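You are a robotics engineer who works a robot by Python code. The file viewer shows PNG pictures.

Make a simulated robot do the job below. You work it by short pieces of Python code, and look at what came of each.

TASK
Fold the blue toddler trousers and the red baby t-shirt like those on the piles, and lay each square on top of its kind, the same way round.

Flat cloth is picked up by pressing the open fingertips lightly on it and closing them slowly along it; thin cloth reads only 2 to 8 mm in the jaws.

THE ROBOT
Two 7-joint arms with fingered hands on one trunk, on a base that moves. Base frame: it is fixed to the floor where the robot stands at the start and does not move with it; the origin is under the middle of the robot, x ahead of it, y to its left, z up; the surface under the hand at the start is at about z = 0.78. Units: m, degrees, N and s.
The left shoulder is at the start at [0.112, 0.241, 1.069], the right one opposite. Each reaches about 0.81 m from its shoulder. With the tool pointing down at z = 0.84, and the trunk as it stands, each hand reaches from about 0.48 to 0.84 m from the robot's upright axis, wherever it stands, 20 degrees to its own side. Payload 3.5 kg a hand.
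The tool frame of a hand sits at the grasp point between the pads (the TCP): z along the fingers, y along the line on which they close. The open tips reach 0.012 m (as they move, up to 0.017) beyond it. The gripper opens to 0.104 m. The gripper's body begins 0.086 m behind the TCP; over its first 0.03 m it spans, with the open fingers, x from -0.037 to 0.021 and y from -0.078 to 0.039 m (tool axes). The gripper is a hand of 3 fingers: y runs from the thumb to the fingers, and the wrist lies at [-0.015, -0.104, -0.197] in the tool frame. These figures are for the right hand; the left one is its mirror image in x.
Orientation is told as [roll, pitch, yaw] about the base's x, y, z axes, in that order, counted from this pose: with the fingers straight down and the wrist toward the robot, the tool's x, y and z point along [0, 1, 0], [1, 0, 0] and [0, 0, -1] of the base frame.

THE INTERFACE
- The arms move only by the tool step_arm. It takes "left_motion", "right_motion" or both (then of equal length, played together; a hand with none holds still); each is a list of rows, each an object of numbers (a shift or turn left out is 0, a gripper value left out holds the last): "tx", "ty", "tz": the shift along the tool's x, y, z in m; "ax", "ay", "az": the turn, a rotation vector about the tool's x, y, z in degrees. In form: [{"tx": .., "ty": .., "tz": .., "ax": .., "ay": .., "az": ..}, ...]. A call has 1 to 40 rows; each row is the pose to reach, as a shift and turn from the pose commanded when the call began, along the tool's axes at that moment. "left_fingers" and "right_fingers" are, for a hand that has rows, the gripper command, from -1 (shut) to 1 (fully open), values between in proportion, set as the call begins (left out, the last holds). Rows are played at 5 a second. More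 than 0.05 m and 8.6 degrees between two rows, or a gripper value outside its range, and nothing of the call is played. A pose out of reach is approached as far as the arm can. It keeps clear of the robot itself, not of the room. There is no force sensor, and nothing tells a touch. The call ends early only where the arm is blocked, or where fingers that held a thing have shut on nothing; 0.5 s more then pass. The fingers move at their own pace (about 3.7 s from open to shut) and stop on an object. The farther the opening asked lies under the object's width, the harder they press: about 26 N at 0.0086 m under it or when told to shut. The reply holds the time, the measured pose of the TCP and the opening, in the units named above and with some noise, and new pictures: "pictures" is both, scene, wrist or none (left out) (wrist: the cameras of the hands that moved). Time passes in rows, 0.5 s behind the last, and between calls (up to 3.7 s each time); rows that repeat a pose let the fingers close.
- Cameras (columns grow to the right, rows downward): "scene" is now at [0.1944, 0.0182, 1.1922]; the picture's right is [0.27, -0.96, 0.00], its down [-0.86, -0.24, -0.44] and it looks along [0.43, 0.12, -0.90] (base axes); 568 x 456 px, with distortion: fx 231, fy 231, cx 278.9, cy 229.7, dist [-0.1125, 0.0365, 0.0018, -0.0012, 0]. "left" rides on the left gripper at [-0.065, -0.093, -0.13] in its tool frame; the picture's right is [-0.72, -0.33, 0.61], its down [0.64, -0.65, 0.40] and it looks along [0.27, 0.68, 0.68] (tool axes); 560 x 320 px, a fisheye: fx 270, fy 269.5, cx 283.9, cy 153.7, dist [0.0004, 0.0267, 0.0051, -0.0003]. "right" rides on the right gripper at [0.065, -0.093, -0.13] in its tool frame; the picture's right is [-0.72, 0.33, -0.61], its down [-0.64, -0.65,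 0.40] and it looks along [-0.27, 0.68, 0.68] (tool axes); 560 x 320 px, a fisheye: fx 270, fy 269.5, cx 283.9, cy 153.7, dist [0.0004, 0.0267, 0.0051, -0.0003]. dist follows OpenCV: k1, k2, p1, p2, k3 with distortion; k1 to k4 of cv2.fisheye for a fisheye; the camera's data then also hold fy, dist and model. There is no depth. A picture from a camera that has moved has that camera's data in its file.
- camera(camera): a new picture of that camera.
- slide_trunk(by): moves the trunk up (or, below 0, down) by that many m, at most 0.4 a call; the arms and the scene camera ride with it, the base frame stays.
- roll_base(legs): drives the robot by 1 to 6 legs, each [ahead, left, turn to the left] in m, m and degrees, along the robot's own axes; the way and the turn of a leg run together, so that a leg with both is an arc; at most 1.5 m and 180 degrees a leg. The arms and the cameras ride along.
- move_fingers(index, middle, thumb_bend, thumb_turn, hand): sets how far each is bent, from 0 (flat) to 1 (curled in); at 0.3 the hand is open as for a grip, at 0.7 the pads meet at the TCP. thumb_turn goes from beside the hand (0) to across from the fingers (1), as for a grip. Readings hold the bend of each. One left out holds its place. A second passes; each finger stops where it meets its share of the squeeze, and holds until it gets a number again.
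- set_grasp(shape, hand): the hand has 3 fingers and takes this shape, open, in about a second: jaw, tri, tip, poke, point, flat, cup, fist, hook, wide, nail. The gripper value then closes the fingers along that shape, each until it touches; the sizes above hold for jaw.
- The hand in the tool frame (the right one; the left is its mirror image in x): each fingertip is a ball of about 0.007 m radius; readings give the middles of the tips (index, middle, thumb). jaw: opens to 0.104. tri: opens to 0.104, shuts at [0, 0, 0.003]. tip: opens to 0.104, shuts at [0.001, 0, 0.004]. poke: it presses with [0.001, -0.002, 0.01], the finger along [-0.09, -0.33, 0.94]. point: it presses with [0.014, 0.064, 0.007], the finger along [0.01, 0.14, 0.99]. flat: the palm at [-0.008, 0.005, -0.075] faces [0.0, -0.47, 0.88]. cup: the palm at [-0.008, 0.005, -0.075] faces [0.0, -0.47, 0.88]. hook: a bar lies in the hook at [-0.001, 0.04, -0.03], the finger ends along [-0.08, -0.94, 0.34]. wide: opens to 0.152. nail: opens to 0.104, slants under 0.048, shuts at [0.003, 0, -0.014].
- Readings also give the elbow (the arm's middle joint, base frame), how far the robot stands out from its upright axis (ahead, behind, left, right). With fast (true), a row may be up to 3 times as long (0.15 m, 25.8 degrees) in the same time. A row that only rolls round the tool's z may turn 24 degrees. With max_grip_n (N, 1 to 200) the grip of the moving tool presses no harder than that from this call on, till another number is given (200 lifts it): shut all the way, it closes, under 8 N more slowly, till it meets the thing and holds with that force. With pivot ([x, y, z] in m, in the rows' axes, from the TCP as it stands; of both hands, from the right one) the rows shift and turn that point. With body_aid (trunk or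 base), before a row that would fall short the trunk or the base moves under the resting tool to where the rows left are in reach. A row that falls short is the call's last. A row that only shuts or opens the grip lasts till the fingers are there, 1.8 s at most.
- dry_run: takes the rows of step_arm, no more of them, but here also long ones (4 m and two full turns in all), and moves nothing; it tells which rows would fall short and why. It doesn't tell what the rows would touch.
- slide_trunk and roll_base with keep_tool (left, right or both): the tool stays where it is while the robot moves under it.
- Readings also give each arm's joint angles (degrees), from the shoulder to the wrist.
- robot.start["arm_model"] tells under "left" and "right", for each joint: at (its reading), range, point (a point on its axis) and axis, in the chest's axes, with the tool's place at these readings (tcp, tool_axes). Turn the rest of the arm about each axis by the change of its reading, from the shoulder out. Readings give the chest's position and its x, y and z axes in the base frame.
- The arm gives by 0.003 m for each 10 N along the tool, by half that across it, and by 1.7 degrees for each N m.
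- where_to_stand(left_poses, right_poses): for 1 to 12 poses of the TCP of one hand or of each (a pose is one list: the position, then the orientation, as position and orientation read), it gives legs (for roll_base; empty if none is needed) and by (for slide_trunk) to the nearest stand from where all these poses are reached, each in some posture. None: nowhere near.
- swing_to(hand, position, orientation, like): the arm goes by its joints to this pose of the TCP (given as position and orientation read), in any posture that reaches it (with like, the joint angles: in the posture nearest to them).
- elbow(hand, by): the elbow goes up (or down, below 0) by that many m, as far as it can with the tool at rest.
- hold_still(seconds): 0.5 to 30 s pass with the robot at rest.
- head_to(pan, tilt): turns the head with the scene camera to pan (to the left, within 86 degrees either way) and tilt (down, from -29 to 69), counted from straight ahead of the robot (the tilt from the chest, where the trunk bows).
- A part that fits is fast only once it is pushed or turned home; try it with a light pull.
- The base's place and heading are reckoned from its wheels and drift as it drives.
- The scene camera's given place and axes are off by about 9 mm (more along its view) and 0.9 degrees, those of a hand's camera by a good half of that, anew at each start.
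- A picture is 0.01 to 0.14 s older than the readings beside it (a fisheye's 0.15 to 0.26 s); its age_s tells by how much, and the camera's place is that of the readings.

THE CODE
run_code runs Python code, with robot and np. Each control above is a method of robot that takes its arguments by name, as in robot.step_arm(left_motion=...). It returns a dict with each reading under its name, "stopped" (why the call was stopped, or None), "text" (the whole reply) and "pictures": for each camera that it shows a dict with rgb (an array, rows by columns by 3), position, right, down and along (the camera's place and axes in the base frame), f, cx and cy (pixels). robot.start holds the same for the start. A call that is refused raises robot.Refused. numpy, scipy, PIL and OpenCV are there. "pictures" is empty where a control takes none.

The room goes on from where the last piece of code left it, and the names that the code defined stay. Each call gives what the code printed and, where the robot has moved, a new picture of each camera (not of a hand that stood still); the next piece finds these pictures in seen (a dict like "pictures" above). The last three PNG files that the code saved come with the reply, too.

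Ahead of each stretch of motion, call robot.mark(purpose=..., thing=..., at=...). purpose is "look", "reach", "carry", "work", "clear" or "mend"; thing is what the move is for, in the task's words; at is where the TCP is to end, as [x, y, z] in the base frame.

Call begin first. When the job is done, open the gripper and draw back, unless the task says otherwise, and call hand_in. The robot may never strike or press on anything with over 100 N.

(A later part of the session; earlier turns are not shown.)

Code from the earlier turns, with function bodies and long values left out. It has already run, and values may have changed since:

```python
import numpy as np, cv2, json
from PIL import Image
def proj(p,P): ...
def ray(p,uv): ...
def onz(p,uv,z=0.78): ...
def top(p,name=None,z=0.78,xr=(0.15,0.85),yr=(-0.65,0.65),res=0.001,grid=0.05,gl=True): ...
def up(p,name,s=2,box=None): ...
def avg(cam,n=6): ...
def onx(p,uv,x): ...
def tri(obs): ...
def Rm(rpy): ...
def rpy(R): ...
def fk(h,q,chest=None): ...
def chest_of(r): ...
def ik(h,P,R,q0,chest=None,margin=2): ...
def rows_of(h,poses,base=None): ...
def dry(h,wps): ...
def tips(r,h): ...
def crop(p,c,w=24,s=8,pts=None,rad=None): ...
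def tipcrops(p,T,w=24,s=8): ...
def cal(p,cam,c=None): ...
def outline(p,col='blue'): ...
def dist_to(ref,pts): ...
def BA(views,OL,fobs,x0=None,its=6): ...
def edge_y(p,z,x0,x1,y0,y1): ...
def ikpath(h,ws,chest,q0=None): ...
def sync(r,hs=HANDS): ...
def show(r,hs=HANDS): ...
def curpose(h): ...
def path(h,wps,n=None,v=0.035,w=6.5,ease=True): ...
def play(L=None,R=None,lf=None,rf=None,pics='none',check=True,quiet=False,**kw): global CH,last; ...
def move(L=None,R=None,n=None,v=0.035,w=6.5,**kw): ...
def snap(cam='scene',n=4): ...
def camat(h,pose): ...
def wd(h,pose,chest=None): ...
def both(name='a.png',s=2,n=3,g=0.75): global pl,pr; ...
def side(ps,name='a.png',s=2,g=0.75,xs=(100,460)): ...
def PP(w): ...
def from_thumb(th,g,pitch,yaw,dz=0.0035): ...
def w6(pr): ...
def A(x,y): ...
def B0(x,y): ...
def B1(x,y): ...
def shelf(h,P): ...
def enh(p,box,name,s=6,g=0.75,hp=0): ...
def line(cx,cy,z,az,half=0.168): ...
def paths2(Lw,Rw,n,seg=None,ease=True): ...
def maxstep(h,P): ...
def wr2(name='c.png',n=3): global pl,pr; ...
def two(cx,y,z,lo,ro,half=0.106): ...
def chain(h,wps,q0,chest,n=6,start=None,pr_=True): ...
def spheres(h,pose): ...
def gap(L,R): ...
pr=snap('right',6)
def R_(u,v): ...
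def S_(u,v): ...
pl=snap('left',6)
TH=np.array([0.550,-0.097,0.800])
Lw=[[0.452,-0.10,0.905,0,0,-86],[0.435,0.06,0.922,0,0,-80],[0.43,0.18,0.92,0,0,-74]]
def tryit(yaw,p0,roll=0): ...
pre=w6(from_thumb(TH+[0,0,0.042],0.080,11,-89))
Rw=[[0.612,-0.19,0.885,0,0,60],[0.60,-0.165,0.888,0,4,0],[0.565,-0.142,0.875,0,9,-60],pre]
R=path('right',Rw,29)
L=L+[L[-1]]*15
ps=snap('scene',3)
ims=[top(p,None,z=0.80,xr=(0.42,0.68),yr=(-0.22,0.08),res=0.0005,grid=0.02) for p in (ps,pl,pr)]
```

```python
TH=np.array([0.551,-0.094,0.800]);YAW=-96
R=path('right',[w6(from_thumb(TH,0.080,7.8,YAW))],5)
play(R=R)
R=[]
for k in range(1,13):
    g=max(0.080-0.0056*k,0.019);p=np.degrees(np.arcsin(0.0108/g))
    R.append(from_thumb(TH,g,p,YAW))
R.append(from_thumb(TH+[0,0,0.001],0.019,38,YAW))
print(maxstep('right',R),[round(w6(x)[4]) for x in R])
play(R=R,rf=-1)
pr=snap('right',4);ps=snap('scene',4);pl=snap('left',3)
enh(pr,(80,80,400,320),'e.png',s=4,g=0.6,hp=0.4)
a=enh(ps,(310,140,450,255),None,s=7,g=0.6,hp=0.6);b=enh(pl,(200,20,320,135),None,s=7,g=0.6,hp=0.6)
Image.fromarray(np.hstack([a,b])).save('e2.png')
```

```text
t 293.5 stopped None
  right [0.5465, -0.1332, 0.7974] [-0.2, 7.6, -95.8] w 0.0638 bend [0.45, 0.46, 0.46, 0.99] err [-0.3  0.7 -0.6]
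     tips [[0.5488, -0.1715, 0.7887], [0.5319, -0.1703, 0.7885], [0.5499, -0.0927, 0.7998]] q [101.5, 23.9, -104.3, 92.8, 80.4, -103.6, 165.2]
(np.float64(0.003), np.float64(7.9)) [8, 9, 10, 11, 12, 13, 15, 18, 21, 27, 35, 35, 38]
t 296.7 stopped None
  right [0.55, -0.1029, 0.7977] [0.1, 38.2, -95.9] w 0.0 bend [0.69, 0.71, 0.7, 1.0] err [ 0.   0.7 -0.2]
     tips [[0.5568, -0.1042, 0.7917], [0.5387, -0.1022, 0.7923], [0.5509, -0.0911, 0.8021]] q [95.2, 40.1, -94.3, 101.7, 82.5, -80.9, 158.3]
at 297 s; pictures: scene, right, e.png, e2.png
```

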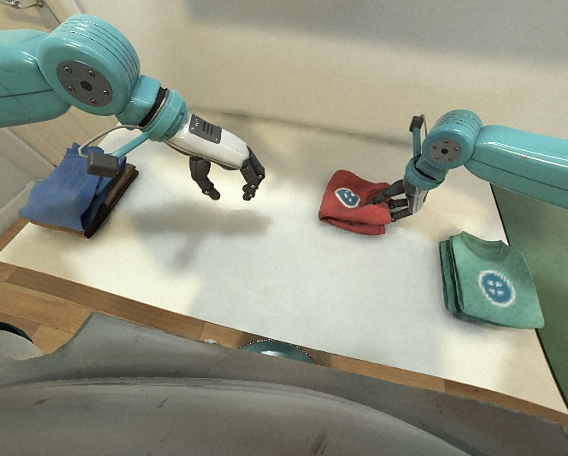

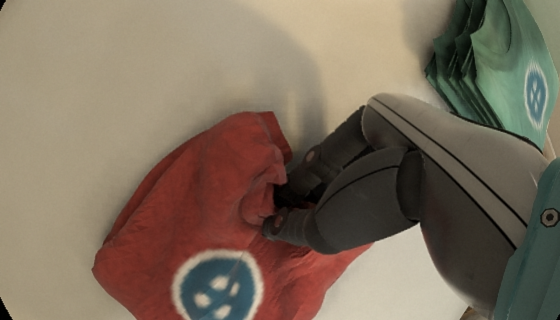

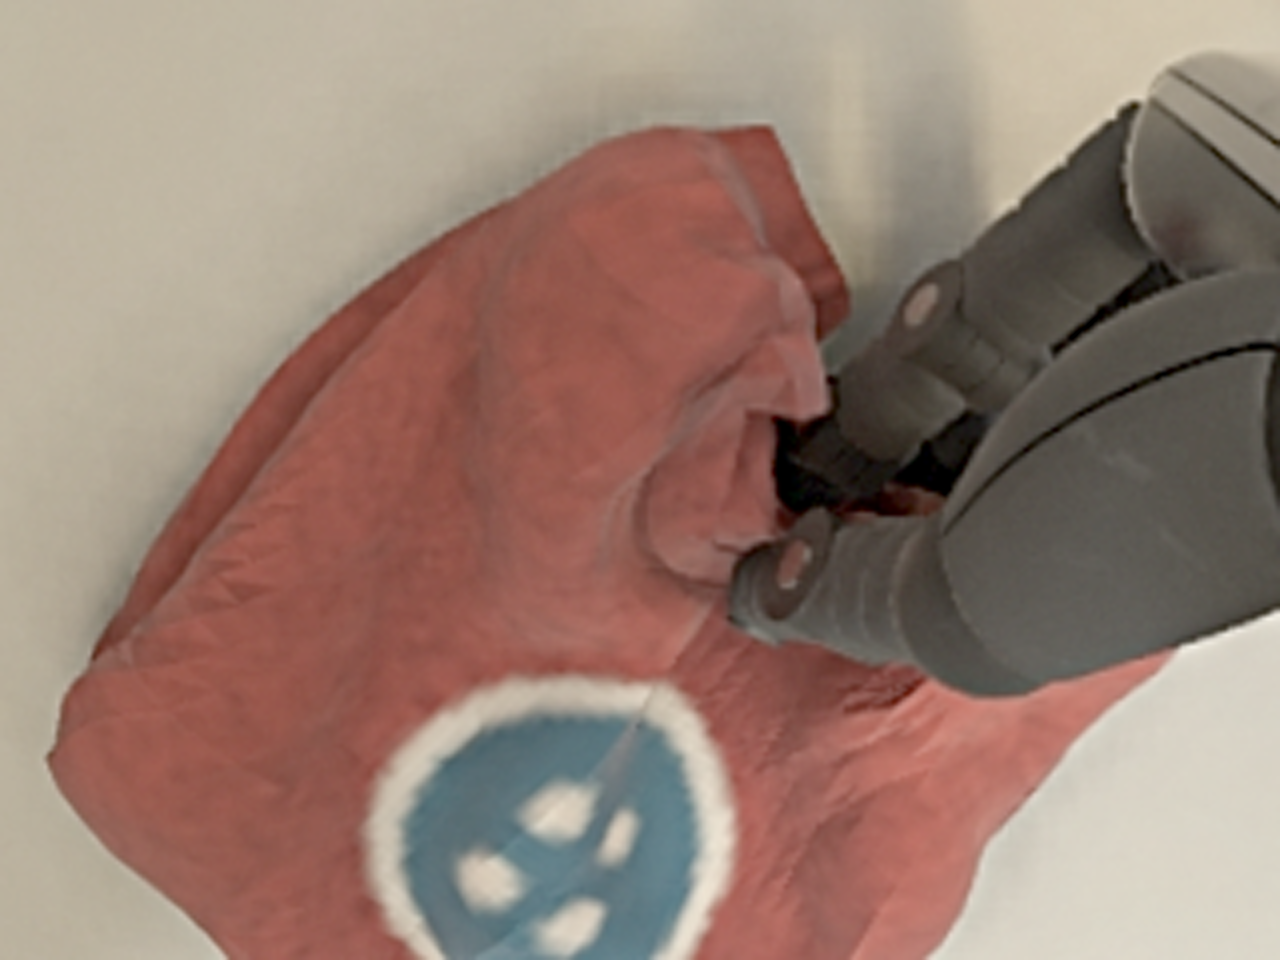

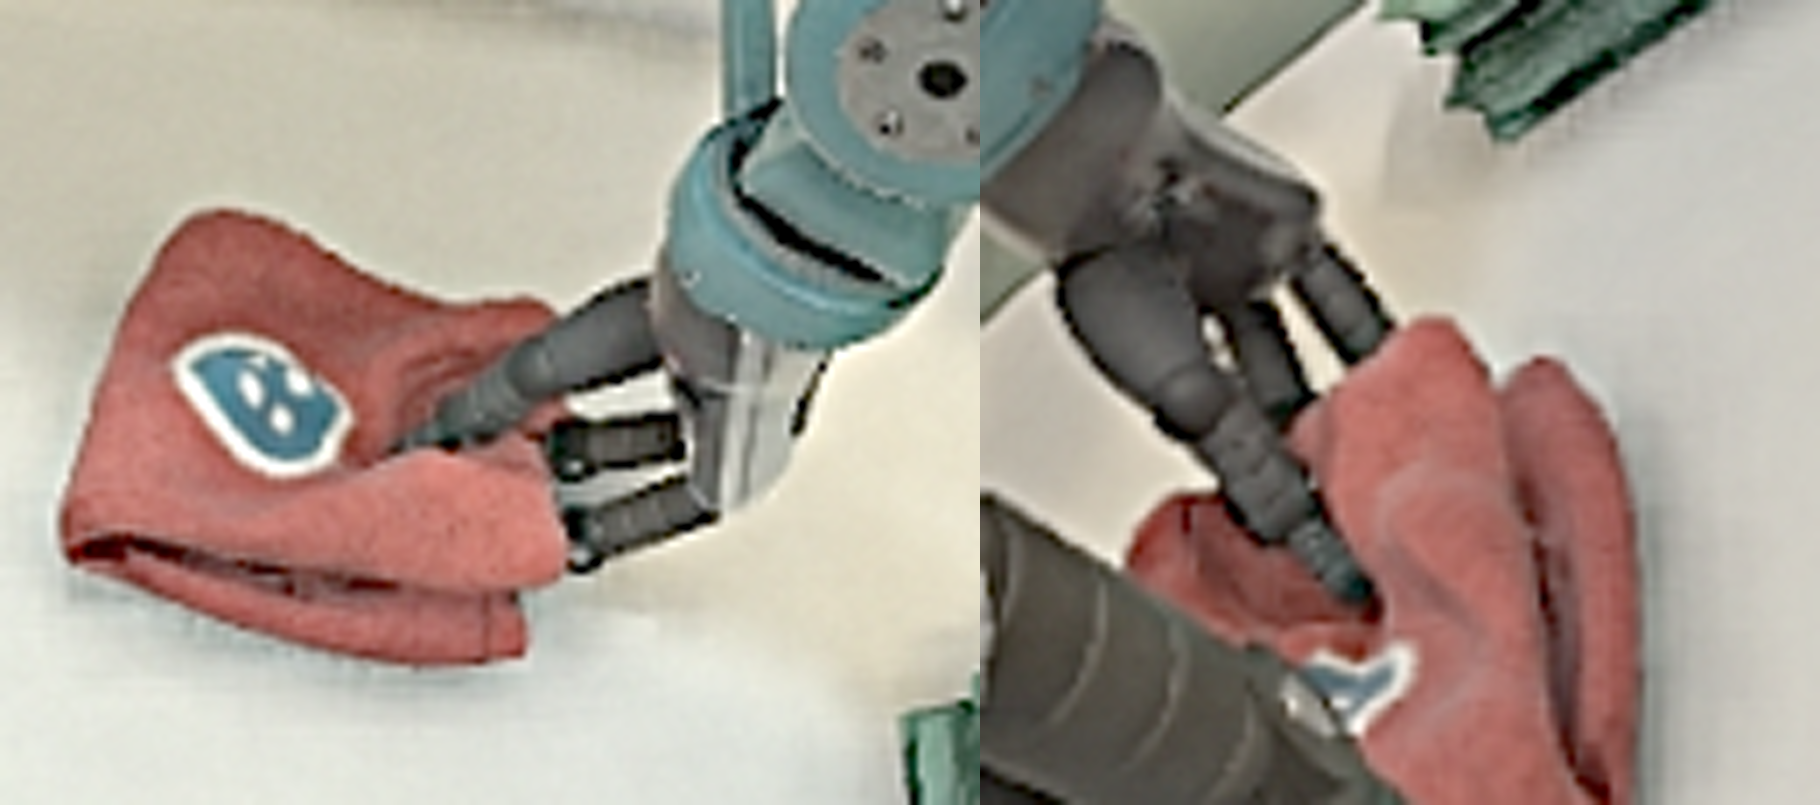

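```python
robot.mark(purpose='carry',thing='red baby t-shirt',at=[0.442,-0.333,0.85])
move(R=[[0.552,-0.094,0.84,0,38,-96]],n=6)
pr=snap('right',3);ps=snap('scene',3);pl=snap('left',3)
enh(pr,(80,80,400,320),'e.png',s=4,g=0.6,hp=0.4)
a=enh(ps,(310,140,450,255),None,s=7,g=0.6,hp=0.6);b=enh(pl,(200,20,320,135),None,s=7,g=0.6,hp=0.6)
Image.fromarray(np.hstack([a,b])).save('e2.png')
```

```text
t 298.7 stopped None
  right [0.5515, -0.0935, 0.8391] [0.1, 38.1, -96.0] w 0.0 bend [0.69, 0.71, 0.7, 1.0] err [-0.5  0.5 -0.9]
     tips [[0.5568, -0.0946, 0.8326], [0.5387, -0.0924, 0.8343], [0.5519, -0.0824, 0.8435]] q [99.8, 39.1, -92.6, 102.5, 86.8, -84.9, 159.6]
at 299 s; pictures: scene, right, e.png, e2.png
```

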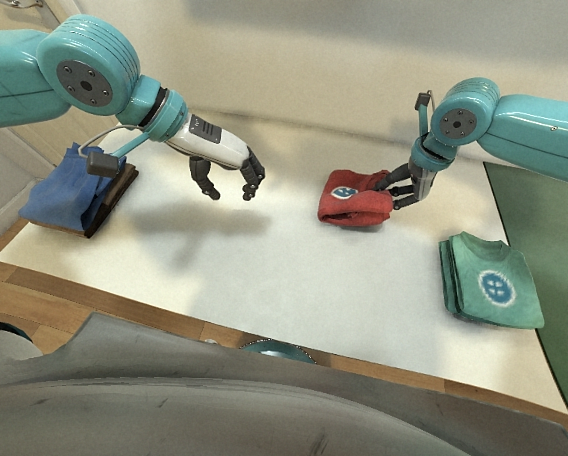

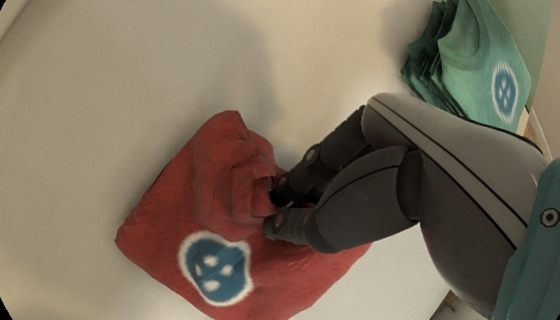

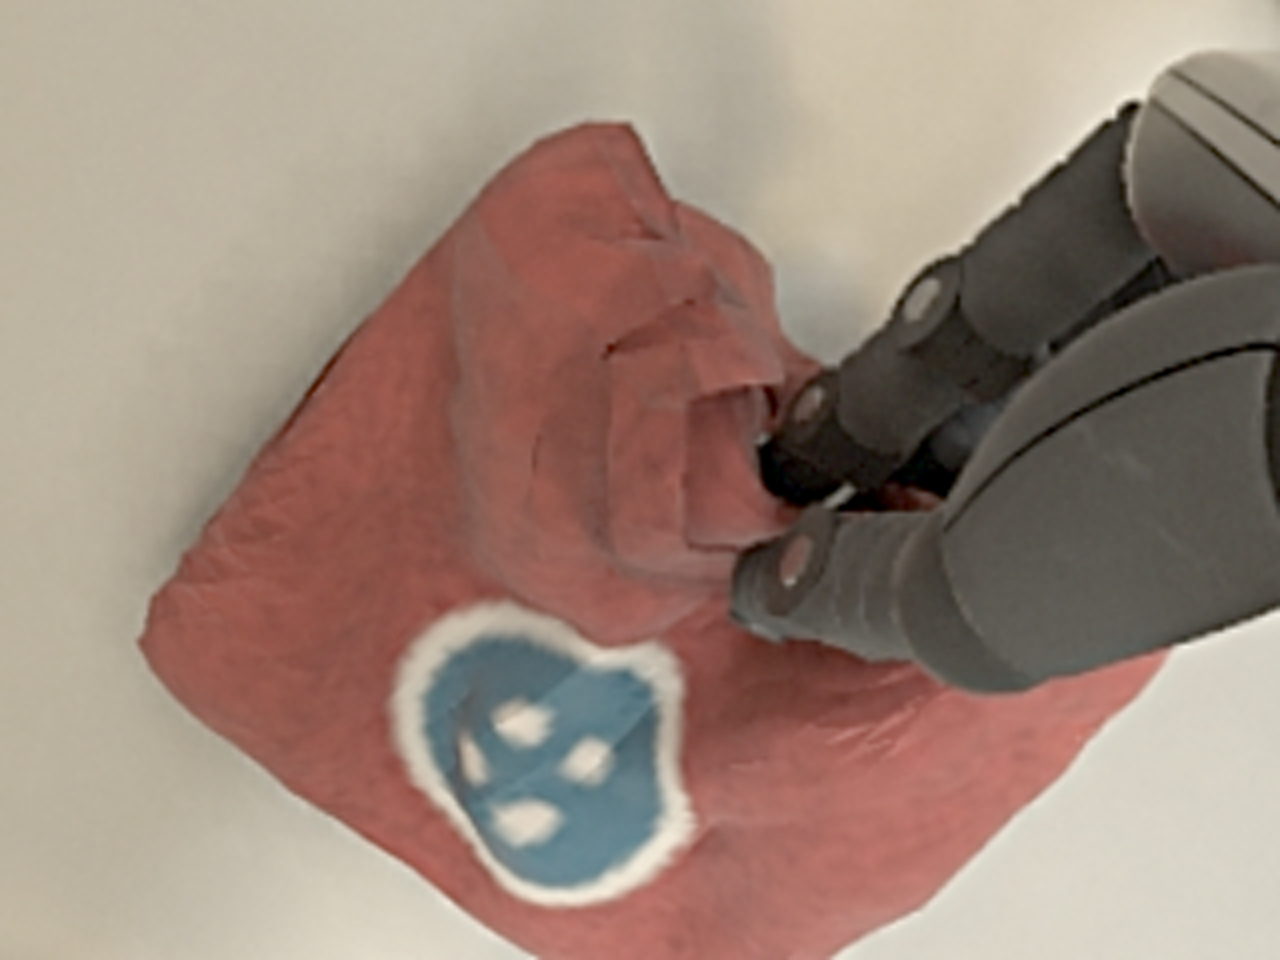

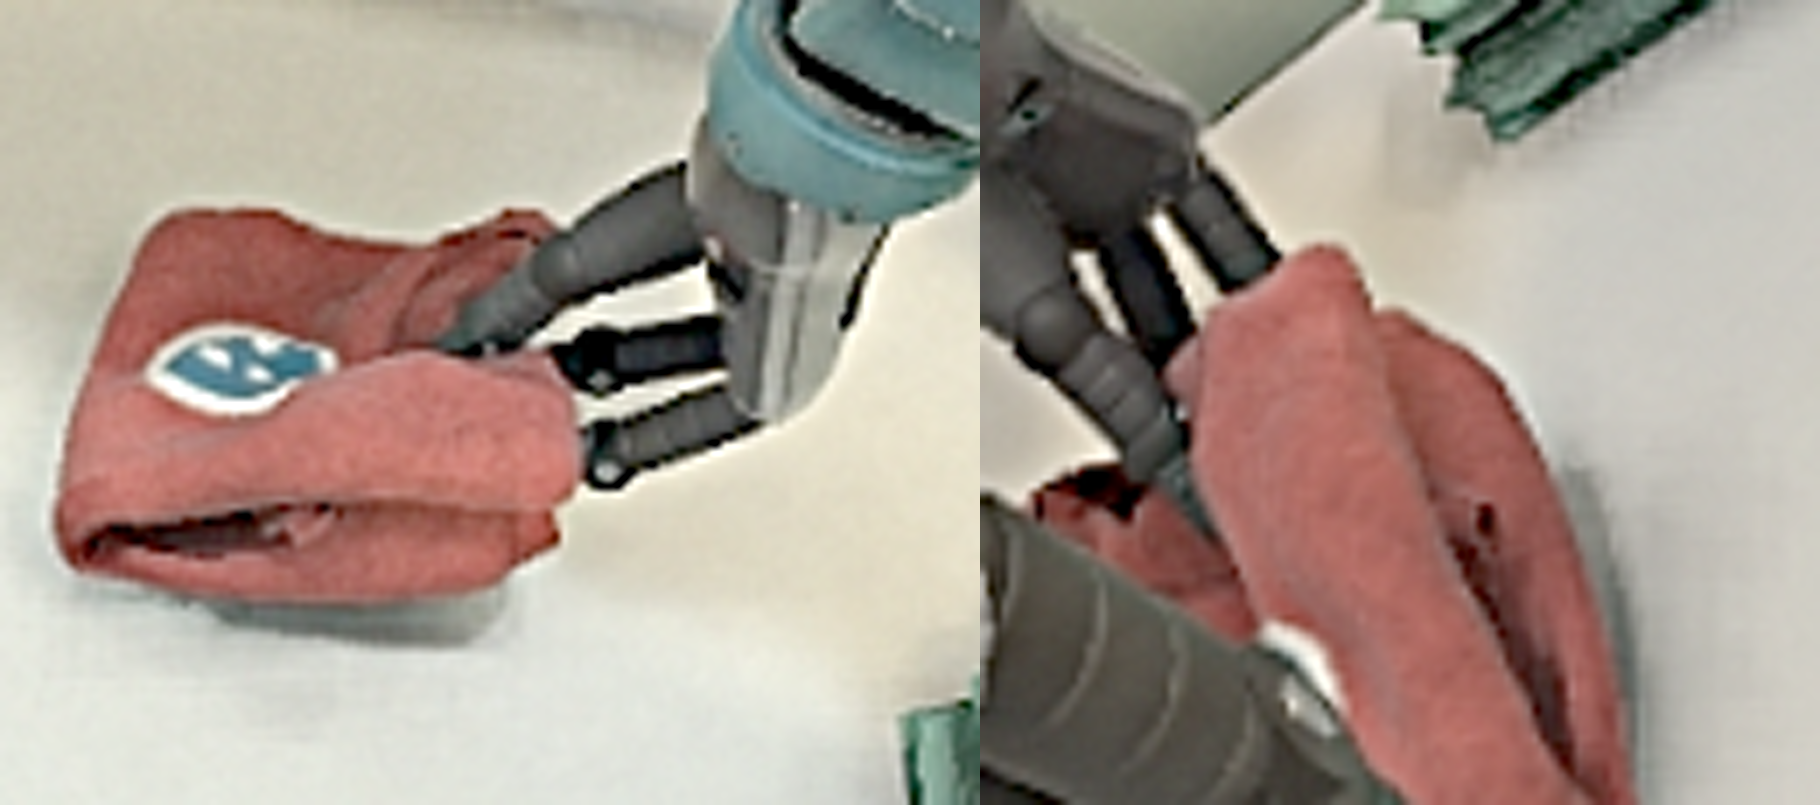

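```python
Rw=[[0.535,-0.088,0.895,0,38,-90],[0.465,-0.115,0.952,0,38,-66],[0.405,-0.20,0.985,0,38,-34],[0.368,-0.31,0.985,0,38,-4],[0.365,-0.332,0.982,0,38,0]]
R=path('right',Rw,24)
print(maxstep('right',R),shelf('right',R))
play(R=R)
robot.hold_still(seconds=0.5)
pr=snap('right',3);ps=snap('scene',3);pl=snap('left',3)
Image.fromarray(cv2.resize((255*(pr['rgb']/255.)**0.7).astype(np.uint8),None,fx=2,fy=2,interpolation=cv2.INTER_CUBIC)).save('e.png')
a=enh(ps,(400,170,568,350),None,s=5,g=0.6,hp=0.6);b=enh(pl,(230,0,410,180),None,s=5,g=0.6,hp=0.6)
Image.fromarray(np.hstack([a,b])).save('e2.png')
```

```text
(np.float64(0.02), np.float64(5.6)) 0.003
t 304.3 stopped None
  right [0.3654, -0.3317, 0.982] [0.2, 38.0, 0.0] w 0.0 bend [0.68, 0.71, 0.7, 1.0] err [0.4 0.3 0. ]
     tips [[0.3649, -0.3243, 0.9758], [0.366, -0.3438, 0.979], [0.3545, -0.3318, 0.9857]] q [107.7, 84.5, -72.7, 123.0, 103.5, -108.6, 40.9]
at 305 s; pictures: scene, right, e.png, e2.png
```

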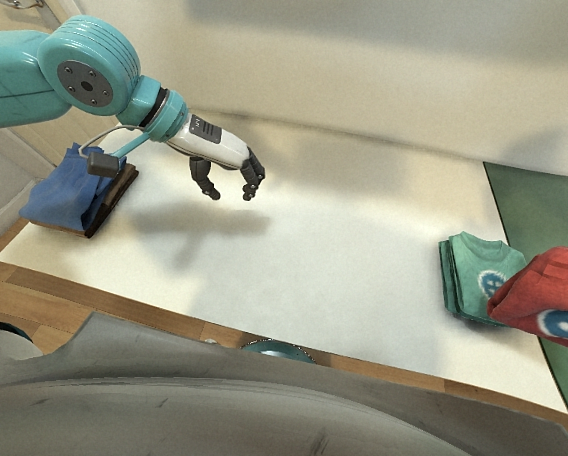

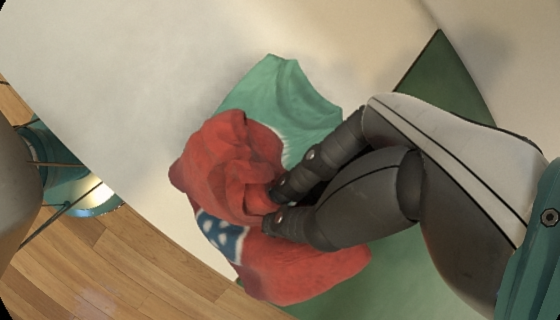

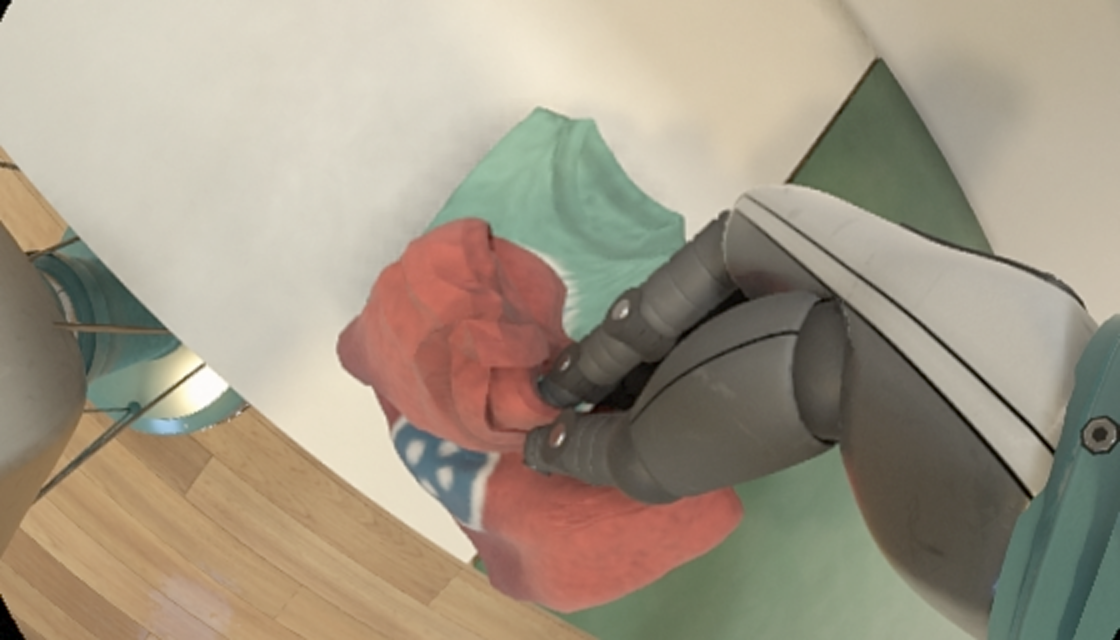

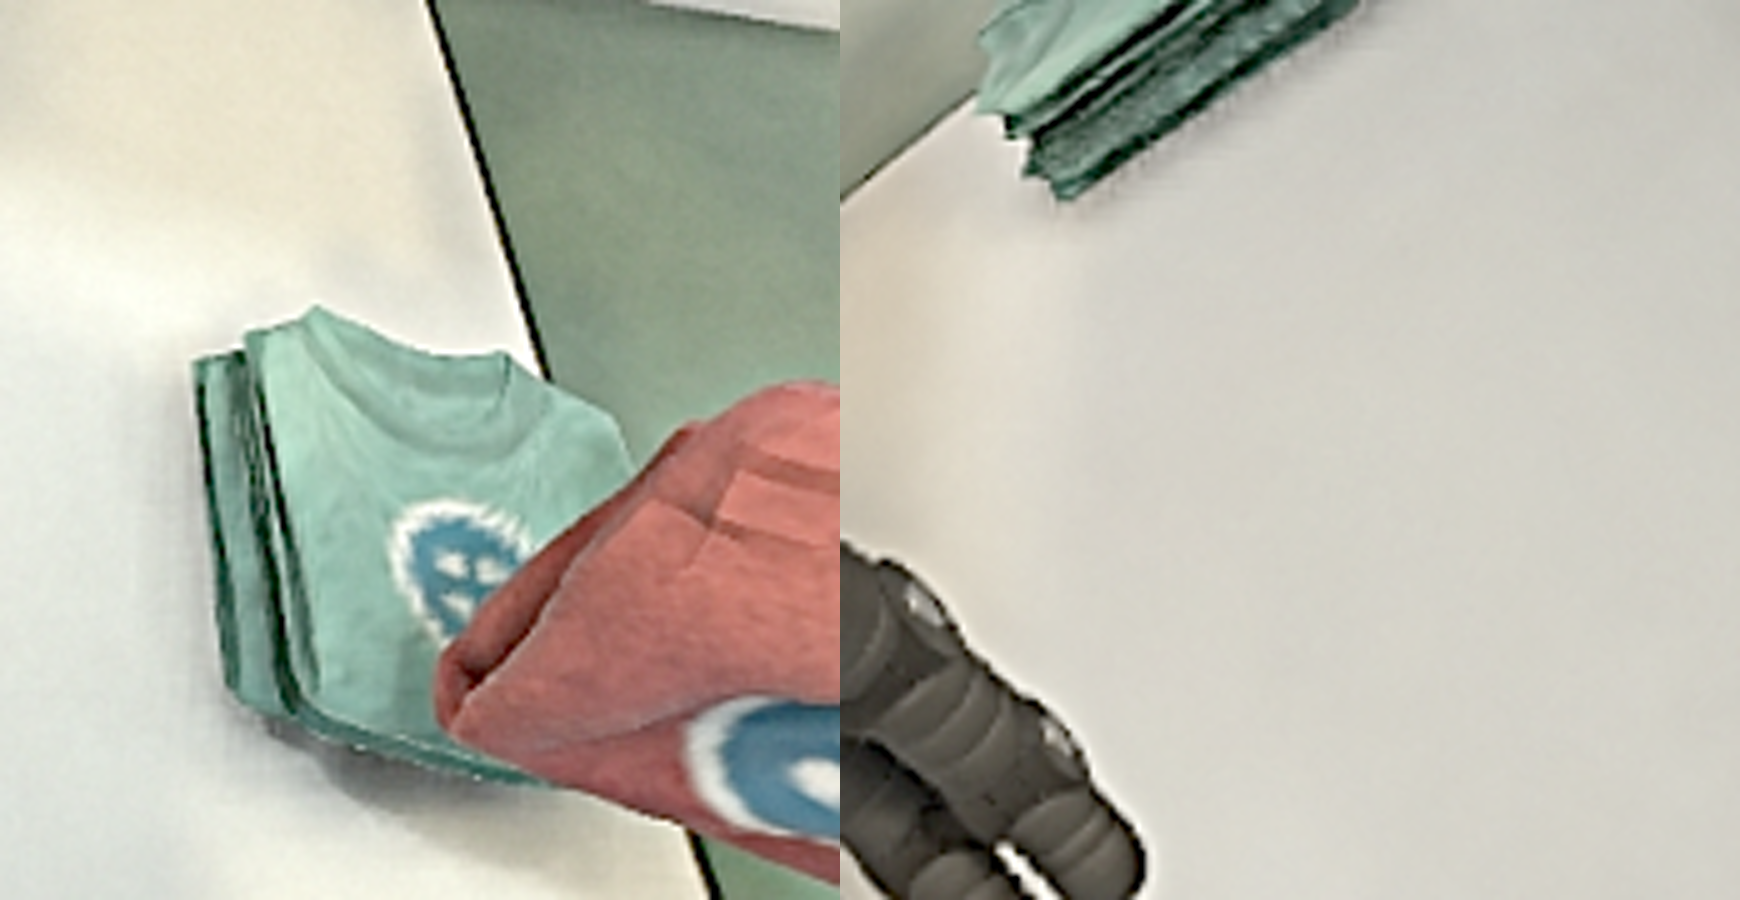

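```python
robot.mark(purpose='look',thing='red baby t-shirt over the green pile',at=[0.365,-0.332,0.982])
r=robot.head_to(pan=-30,tilt=50);last=r;CH=chest_of(r)
ps=snap('scene',4);pr=snap('right',4)
Image.fromarray(cv2.resize((255*(ps['rgb']/255.)**0.75).astype(np.uint8),None,fx=2.5,fy=2.5,interpolation=cv2.INTER_CUBIC)).save('s.png')
enh(pr,(140,40,400,320),'e.png',s=4,g=0.7,hp=0.4)
print(ps['position'],pr['position'])
```

```text
[0.21638797 0.00507471 1.24296959] [ 0.3693199  -0.26448612  1.14285909]
at 312 s; pictures: scene, s.png, e.png
```

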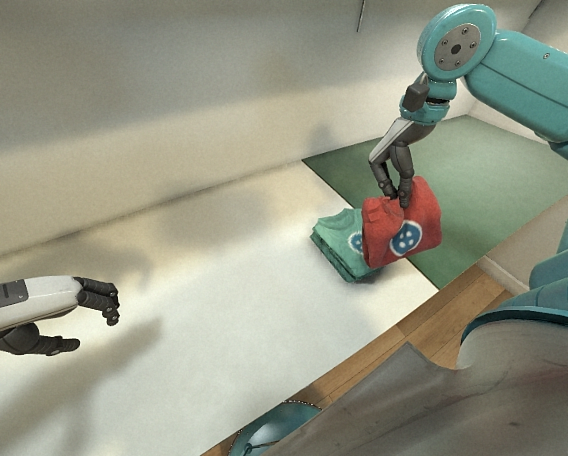

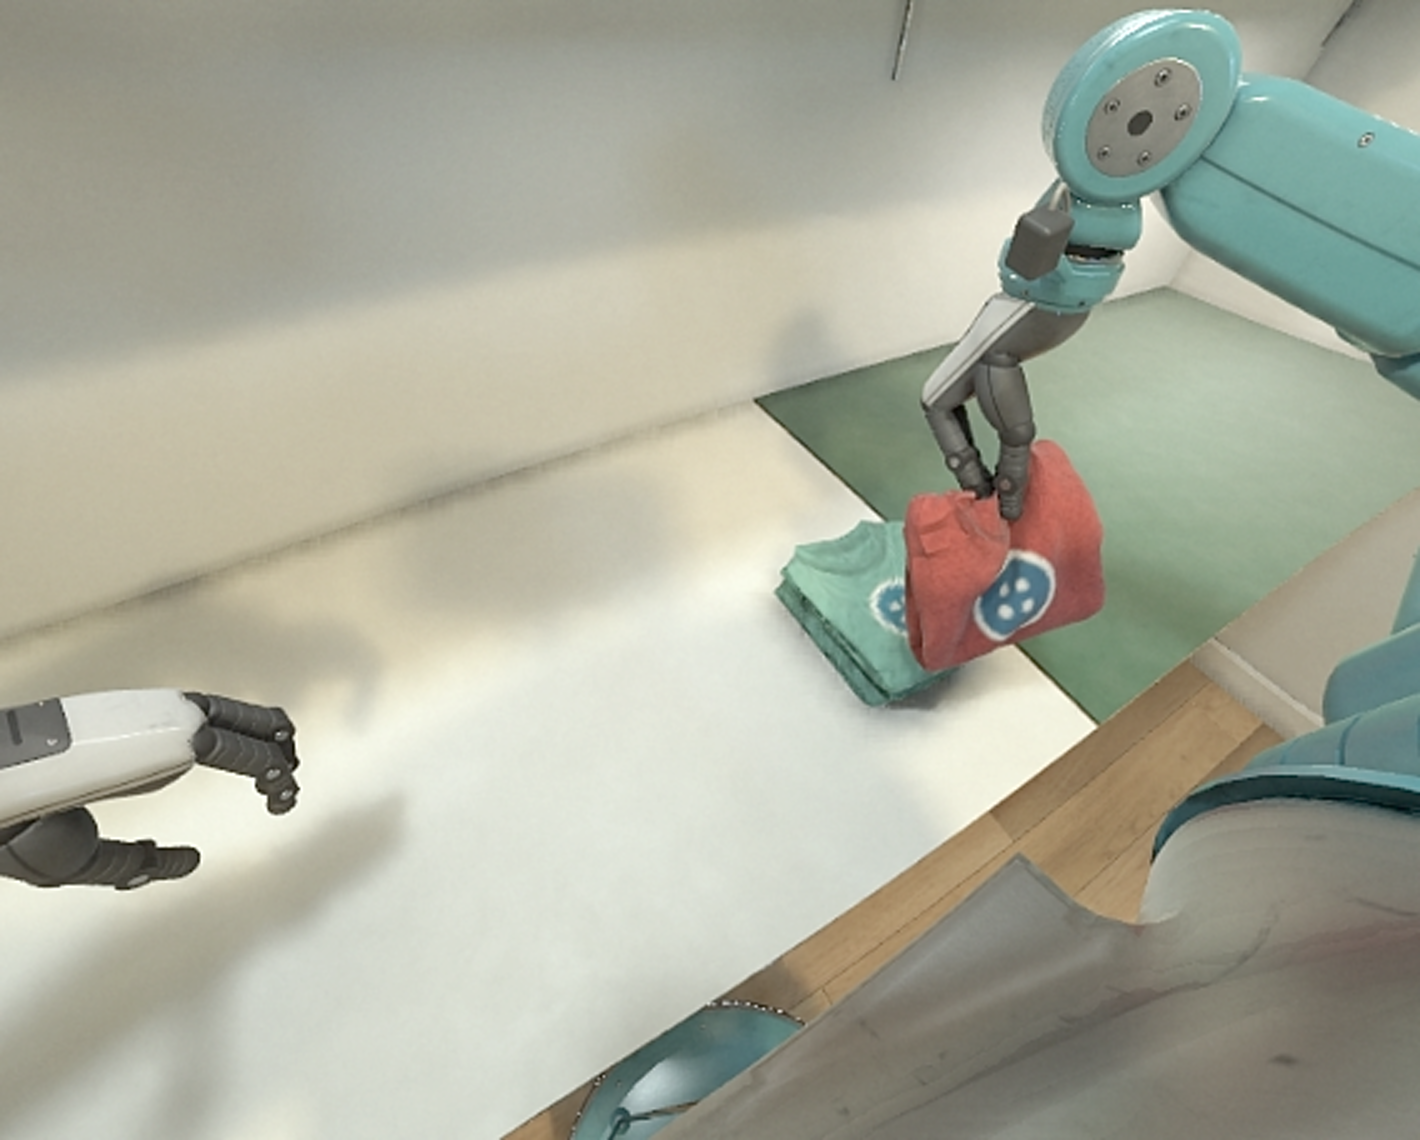

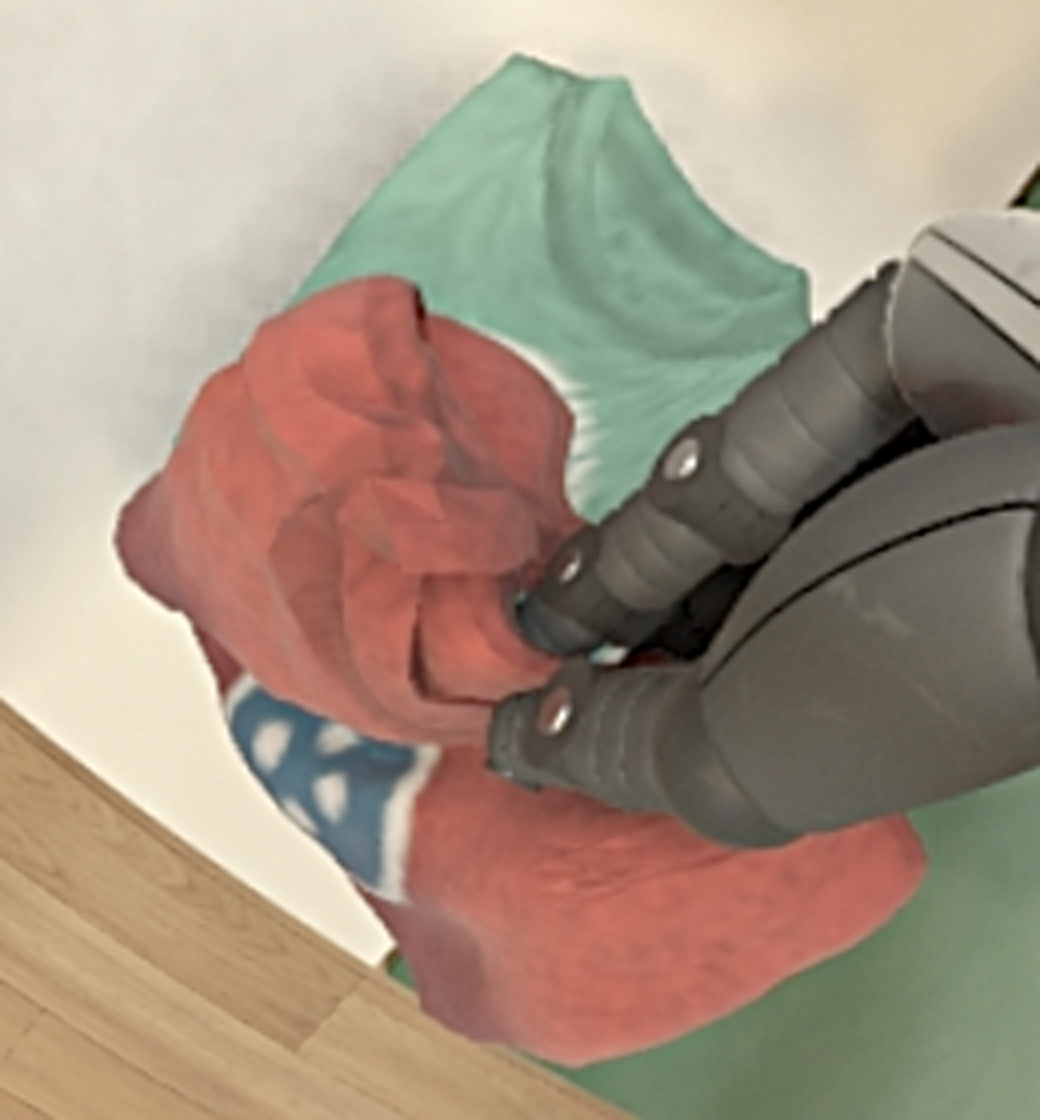

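```python
enh(ps,(345,165,455,280),'e2.png',s=9,g=0.7,hp=0.5)
def R_(u,v): return (140+(u+0.5)/4-0.5,40+(v+0.5)/4-0.5)
def S_(u,v): return ((u+0.5)/2.5-0.5,(v+0.5)/2.5-0.5)
F={'bl':((125,540),(930,667)),'br':((432,1015),(1098,610)),'dot tl':((337,738),(1003,590)),'dot bl':((268,747),(1008,612)),'dot tr':((330,795),(1022,583)),'tl':((405,285),(910,505)),'tr':((915,850),(1042,441)),'g neck L':((625,78),(797,545)),'g neck R':((803,270),(862,520)),'g sh L':((518,55),(781,572))}
for k,(a,b) in F.items():
    X,e=tri([(pr,R_(*a)),(ps,S_(*b))]);print(k,X.round(3),e)
```

```text
bl [ 0.317 -0.262  0.884] [array([ 0.1, -1.3]), array([0.7, 0.2])]
br [ 0.275 -0.385  0.921] [array([-0.2, -1.1]), array([ 0.7, -0.1])]
dot tl [ 0.322 -0.32   0.934] [array([-0. , -1.2]), array([0.6, 0. ])]
dot bl [ 0.309 -0.312  0.928] [array([-0. ,  0.2]), array([-0.1, -0. ])]
dot tr [ 0.314 -0.323  0.948] [array([-0. , -0.7]), array([0.3, 0. ])]
tl [ 0.391 -0.272  0.982] [array([-0.3,  1.1]), array([-0.4, -0.2])]
tr [ 0.375 -0.386  1.008] [array([-0.5, -2.5]), array([ 1. , -0.2])]
g neck L [ 0.505 -0.286  0.834] [array([-0.5,  1.2]), array([-0.5, -0.4])]
g neck R [ 0.503 -0.371  0.83 ] [array([-0.4,  1.1]), array([-0.5, -0.3])]
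g sh L [ 0.491 -0.257  0.824] [array([-0.5,  1.1]), array([-0.5, -0.4])]
at 312 s; pictures: e2.png
```

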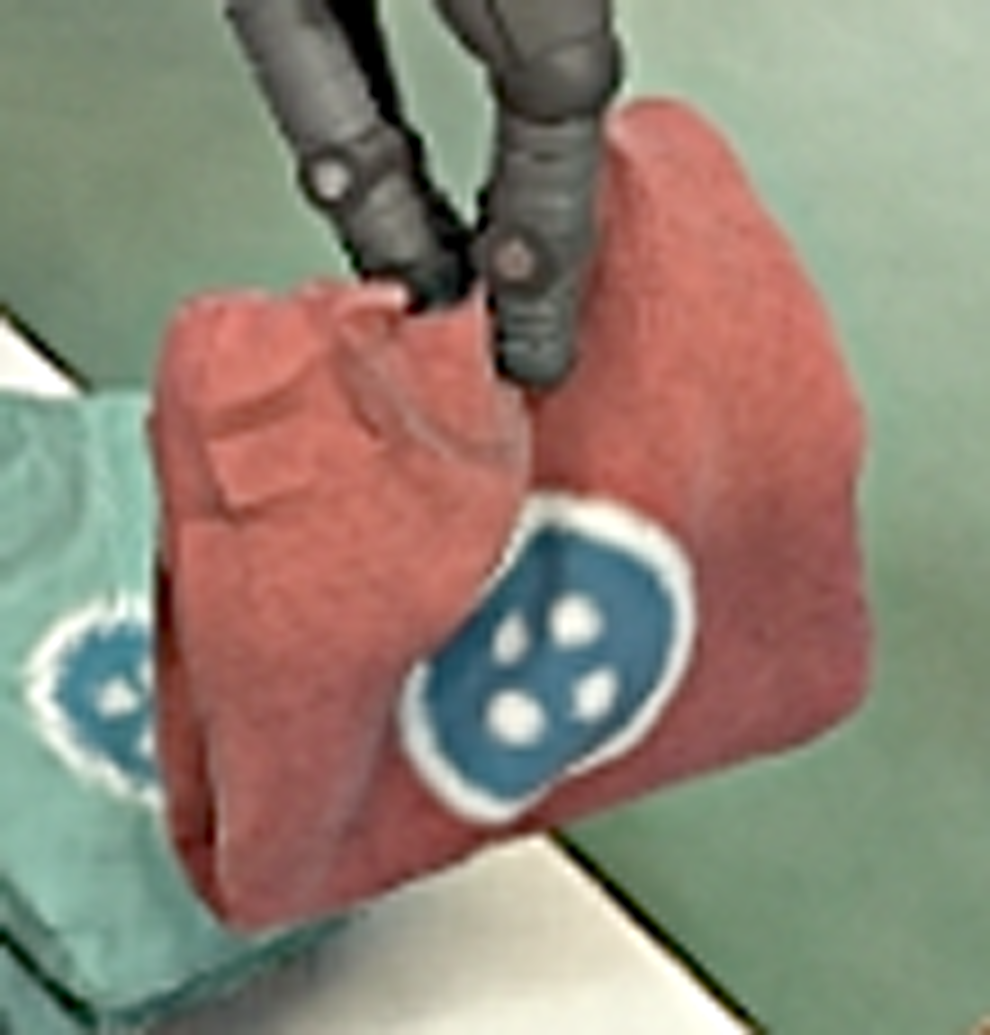

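```python
robot.mark(purpose='carry',thing='red baby t-shirt (onto the green pile)',at=[0.449,-0.333,0.851])
Rw=[[0.380,-0.333,0.955,0,38,0],[0.392,-0.333,0.936,0,38,0],[0.418,-0.333,0.912,0,38,0]]
R=path('right',Rw,10)
print(maxstep('right',R),shelf('right',R))
play(R=R)
ps=snap('scene',4);pr=snap('right',4)
a=enh(ps,(300,175,440,300),None,s=7,g=0.7,hp=0.5);b=enh(pr,(100,45,380,320),None,s=3.182,g=0.7,hp=0.4)
Image.fromarray(a).save('e2.png');Image.fromarray(b).save('e.png')
ims=[top(p,None,z=0.84,xr=(0.28,0.54),yr=(-0.46,-0.2),res=0.0005,grid=0.02) for p in (ps,pr)]
Image.fromarray((255*(np.hstack(ims)/255.)**0.8).astype(np.uint8)).save('t3.png')
```

```text
(np.float64(0.012), np.float64(0.0)) 0.024
t 314.1 stopped None
  right [0.418, -0.3323, 0.9109] [0.1, 38.1, -0.1] w 0.0 bend [0.68, 0.71, 0.7, 1.0] err [ 0.   0.7 -1.1]
     tips [[0.4175, -0.3249, 0.9047], [0.4185, -0.3444, 0.9079], [0.4072, -0.3324, 0.9146]] q [98.3, 78.6, -78.0, 115.2, 93.0, -97.8, 36.9]
at 314 s; pictures: scene, right, e2.png, e.png, t3.png
```

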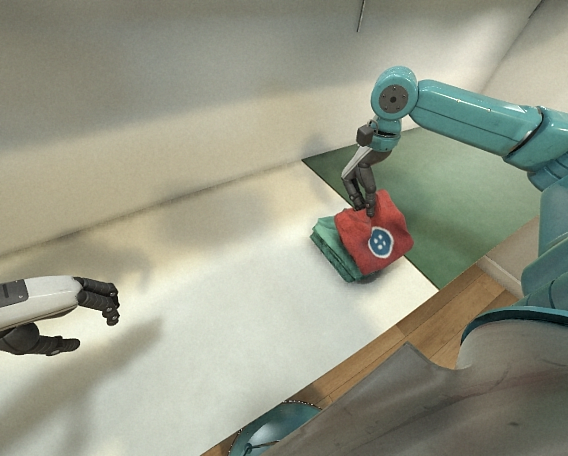

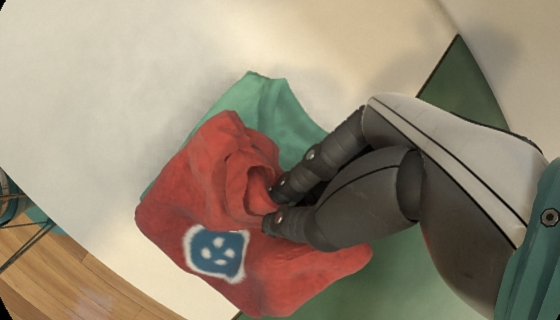

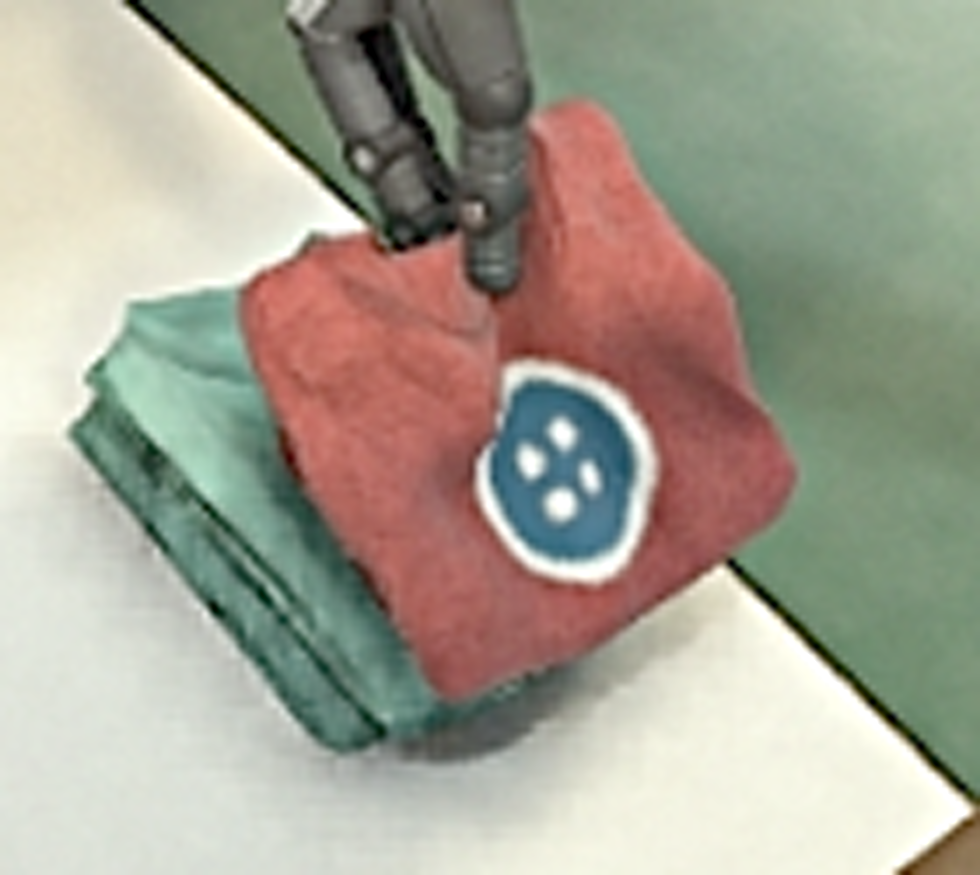

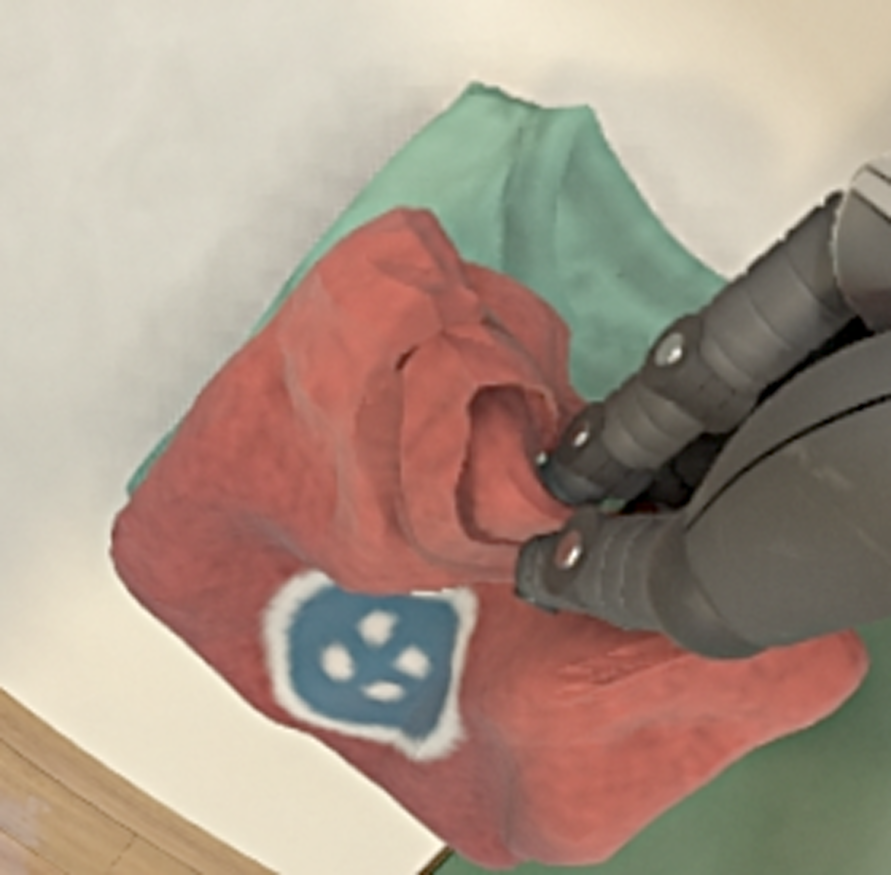

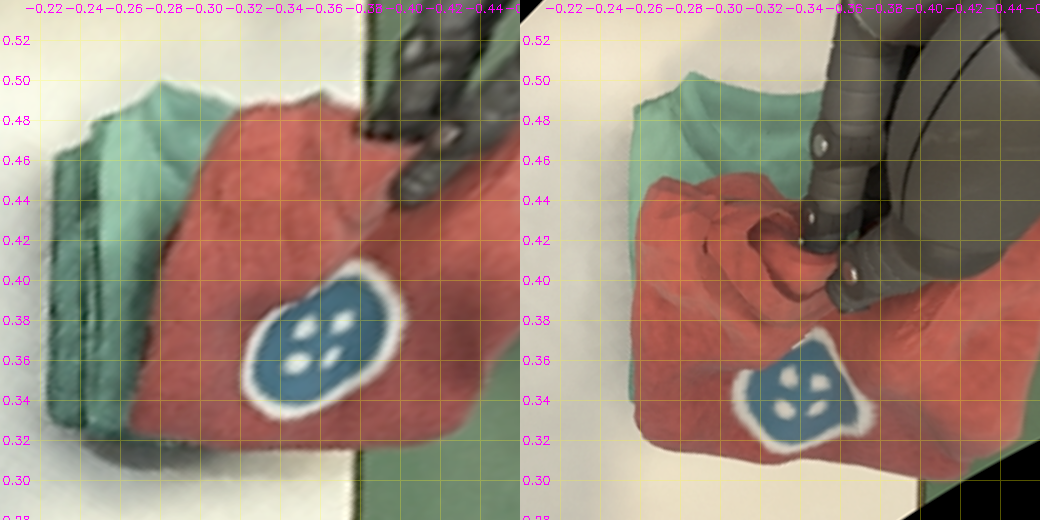

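```python
Rw=[[0.436,-0.331,0.905,0,38,1],[0.449,-0.330,0.880,0,38,1],[0.454,-0.330,0.853,0,38,1]]
R=path('right',Rw,9)
print(maxstep('right',R),shelf('right',R))
play(R=R)
ps=snap('scene',4);pr=snap('right',4)
a=enh(ps,(290,175,430,300),None,s=7,g=0.7,hp=0.5);b=enh(pr,(80,45,400,320),None,s=3.182,g=0.7,hp=0.4)
Image.fromarray(a).save('e2.png');Image.fromarray(b).save('e.png')
ims=[top(p,None,z=0.845,xr=(0.28,0.54),yr=(-0.46,-0.2),res=0.0005,grid=0.02) for p in (ps,pr)]
Image.fromarray((255*(np.hstack(ims)/255.)**0.8).astype(np.uint8)).save('t3.png')
```

```text
(np.float64(0.012), np.float64(0.4)) 0.06
t 316.6 stopped None
  right [0.4541, -0.3294, 0.8529] [0.0, 38.0, 0.8] w 0.0 bend [0.68, 0.71, 0.7, 1.0] err [ 0.1  0.6 -0.1]
     tips [[0.4535, -0.322, 0.8467], [0.4548, -0.3415, 0.8499], [0.4433, -0.3297, 0.8566]] q [96.8, 72.7, -86.6, 107.4, 87.9, -88.9, 33.9]
at 320 s; pictures: scene, right, e2.png, e.png, t3.png
```

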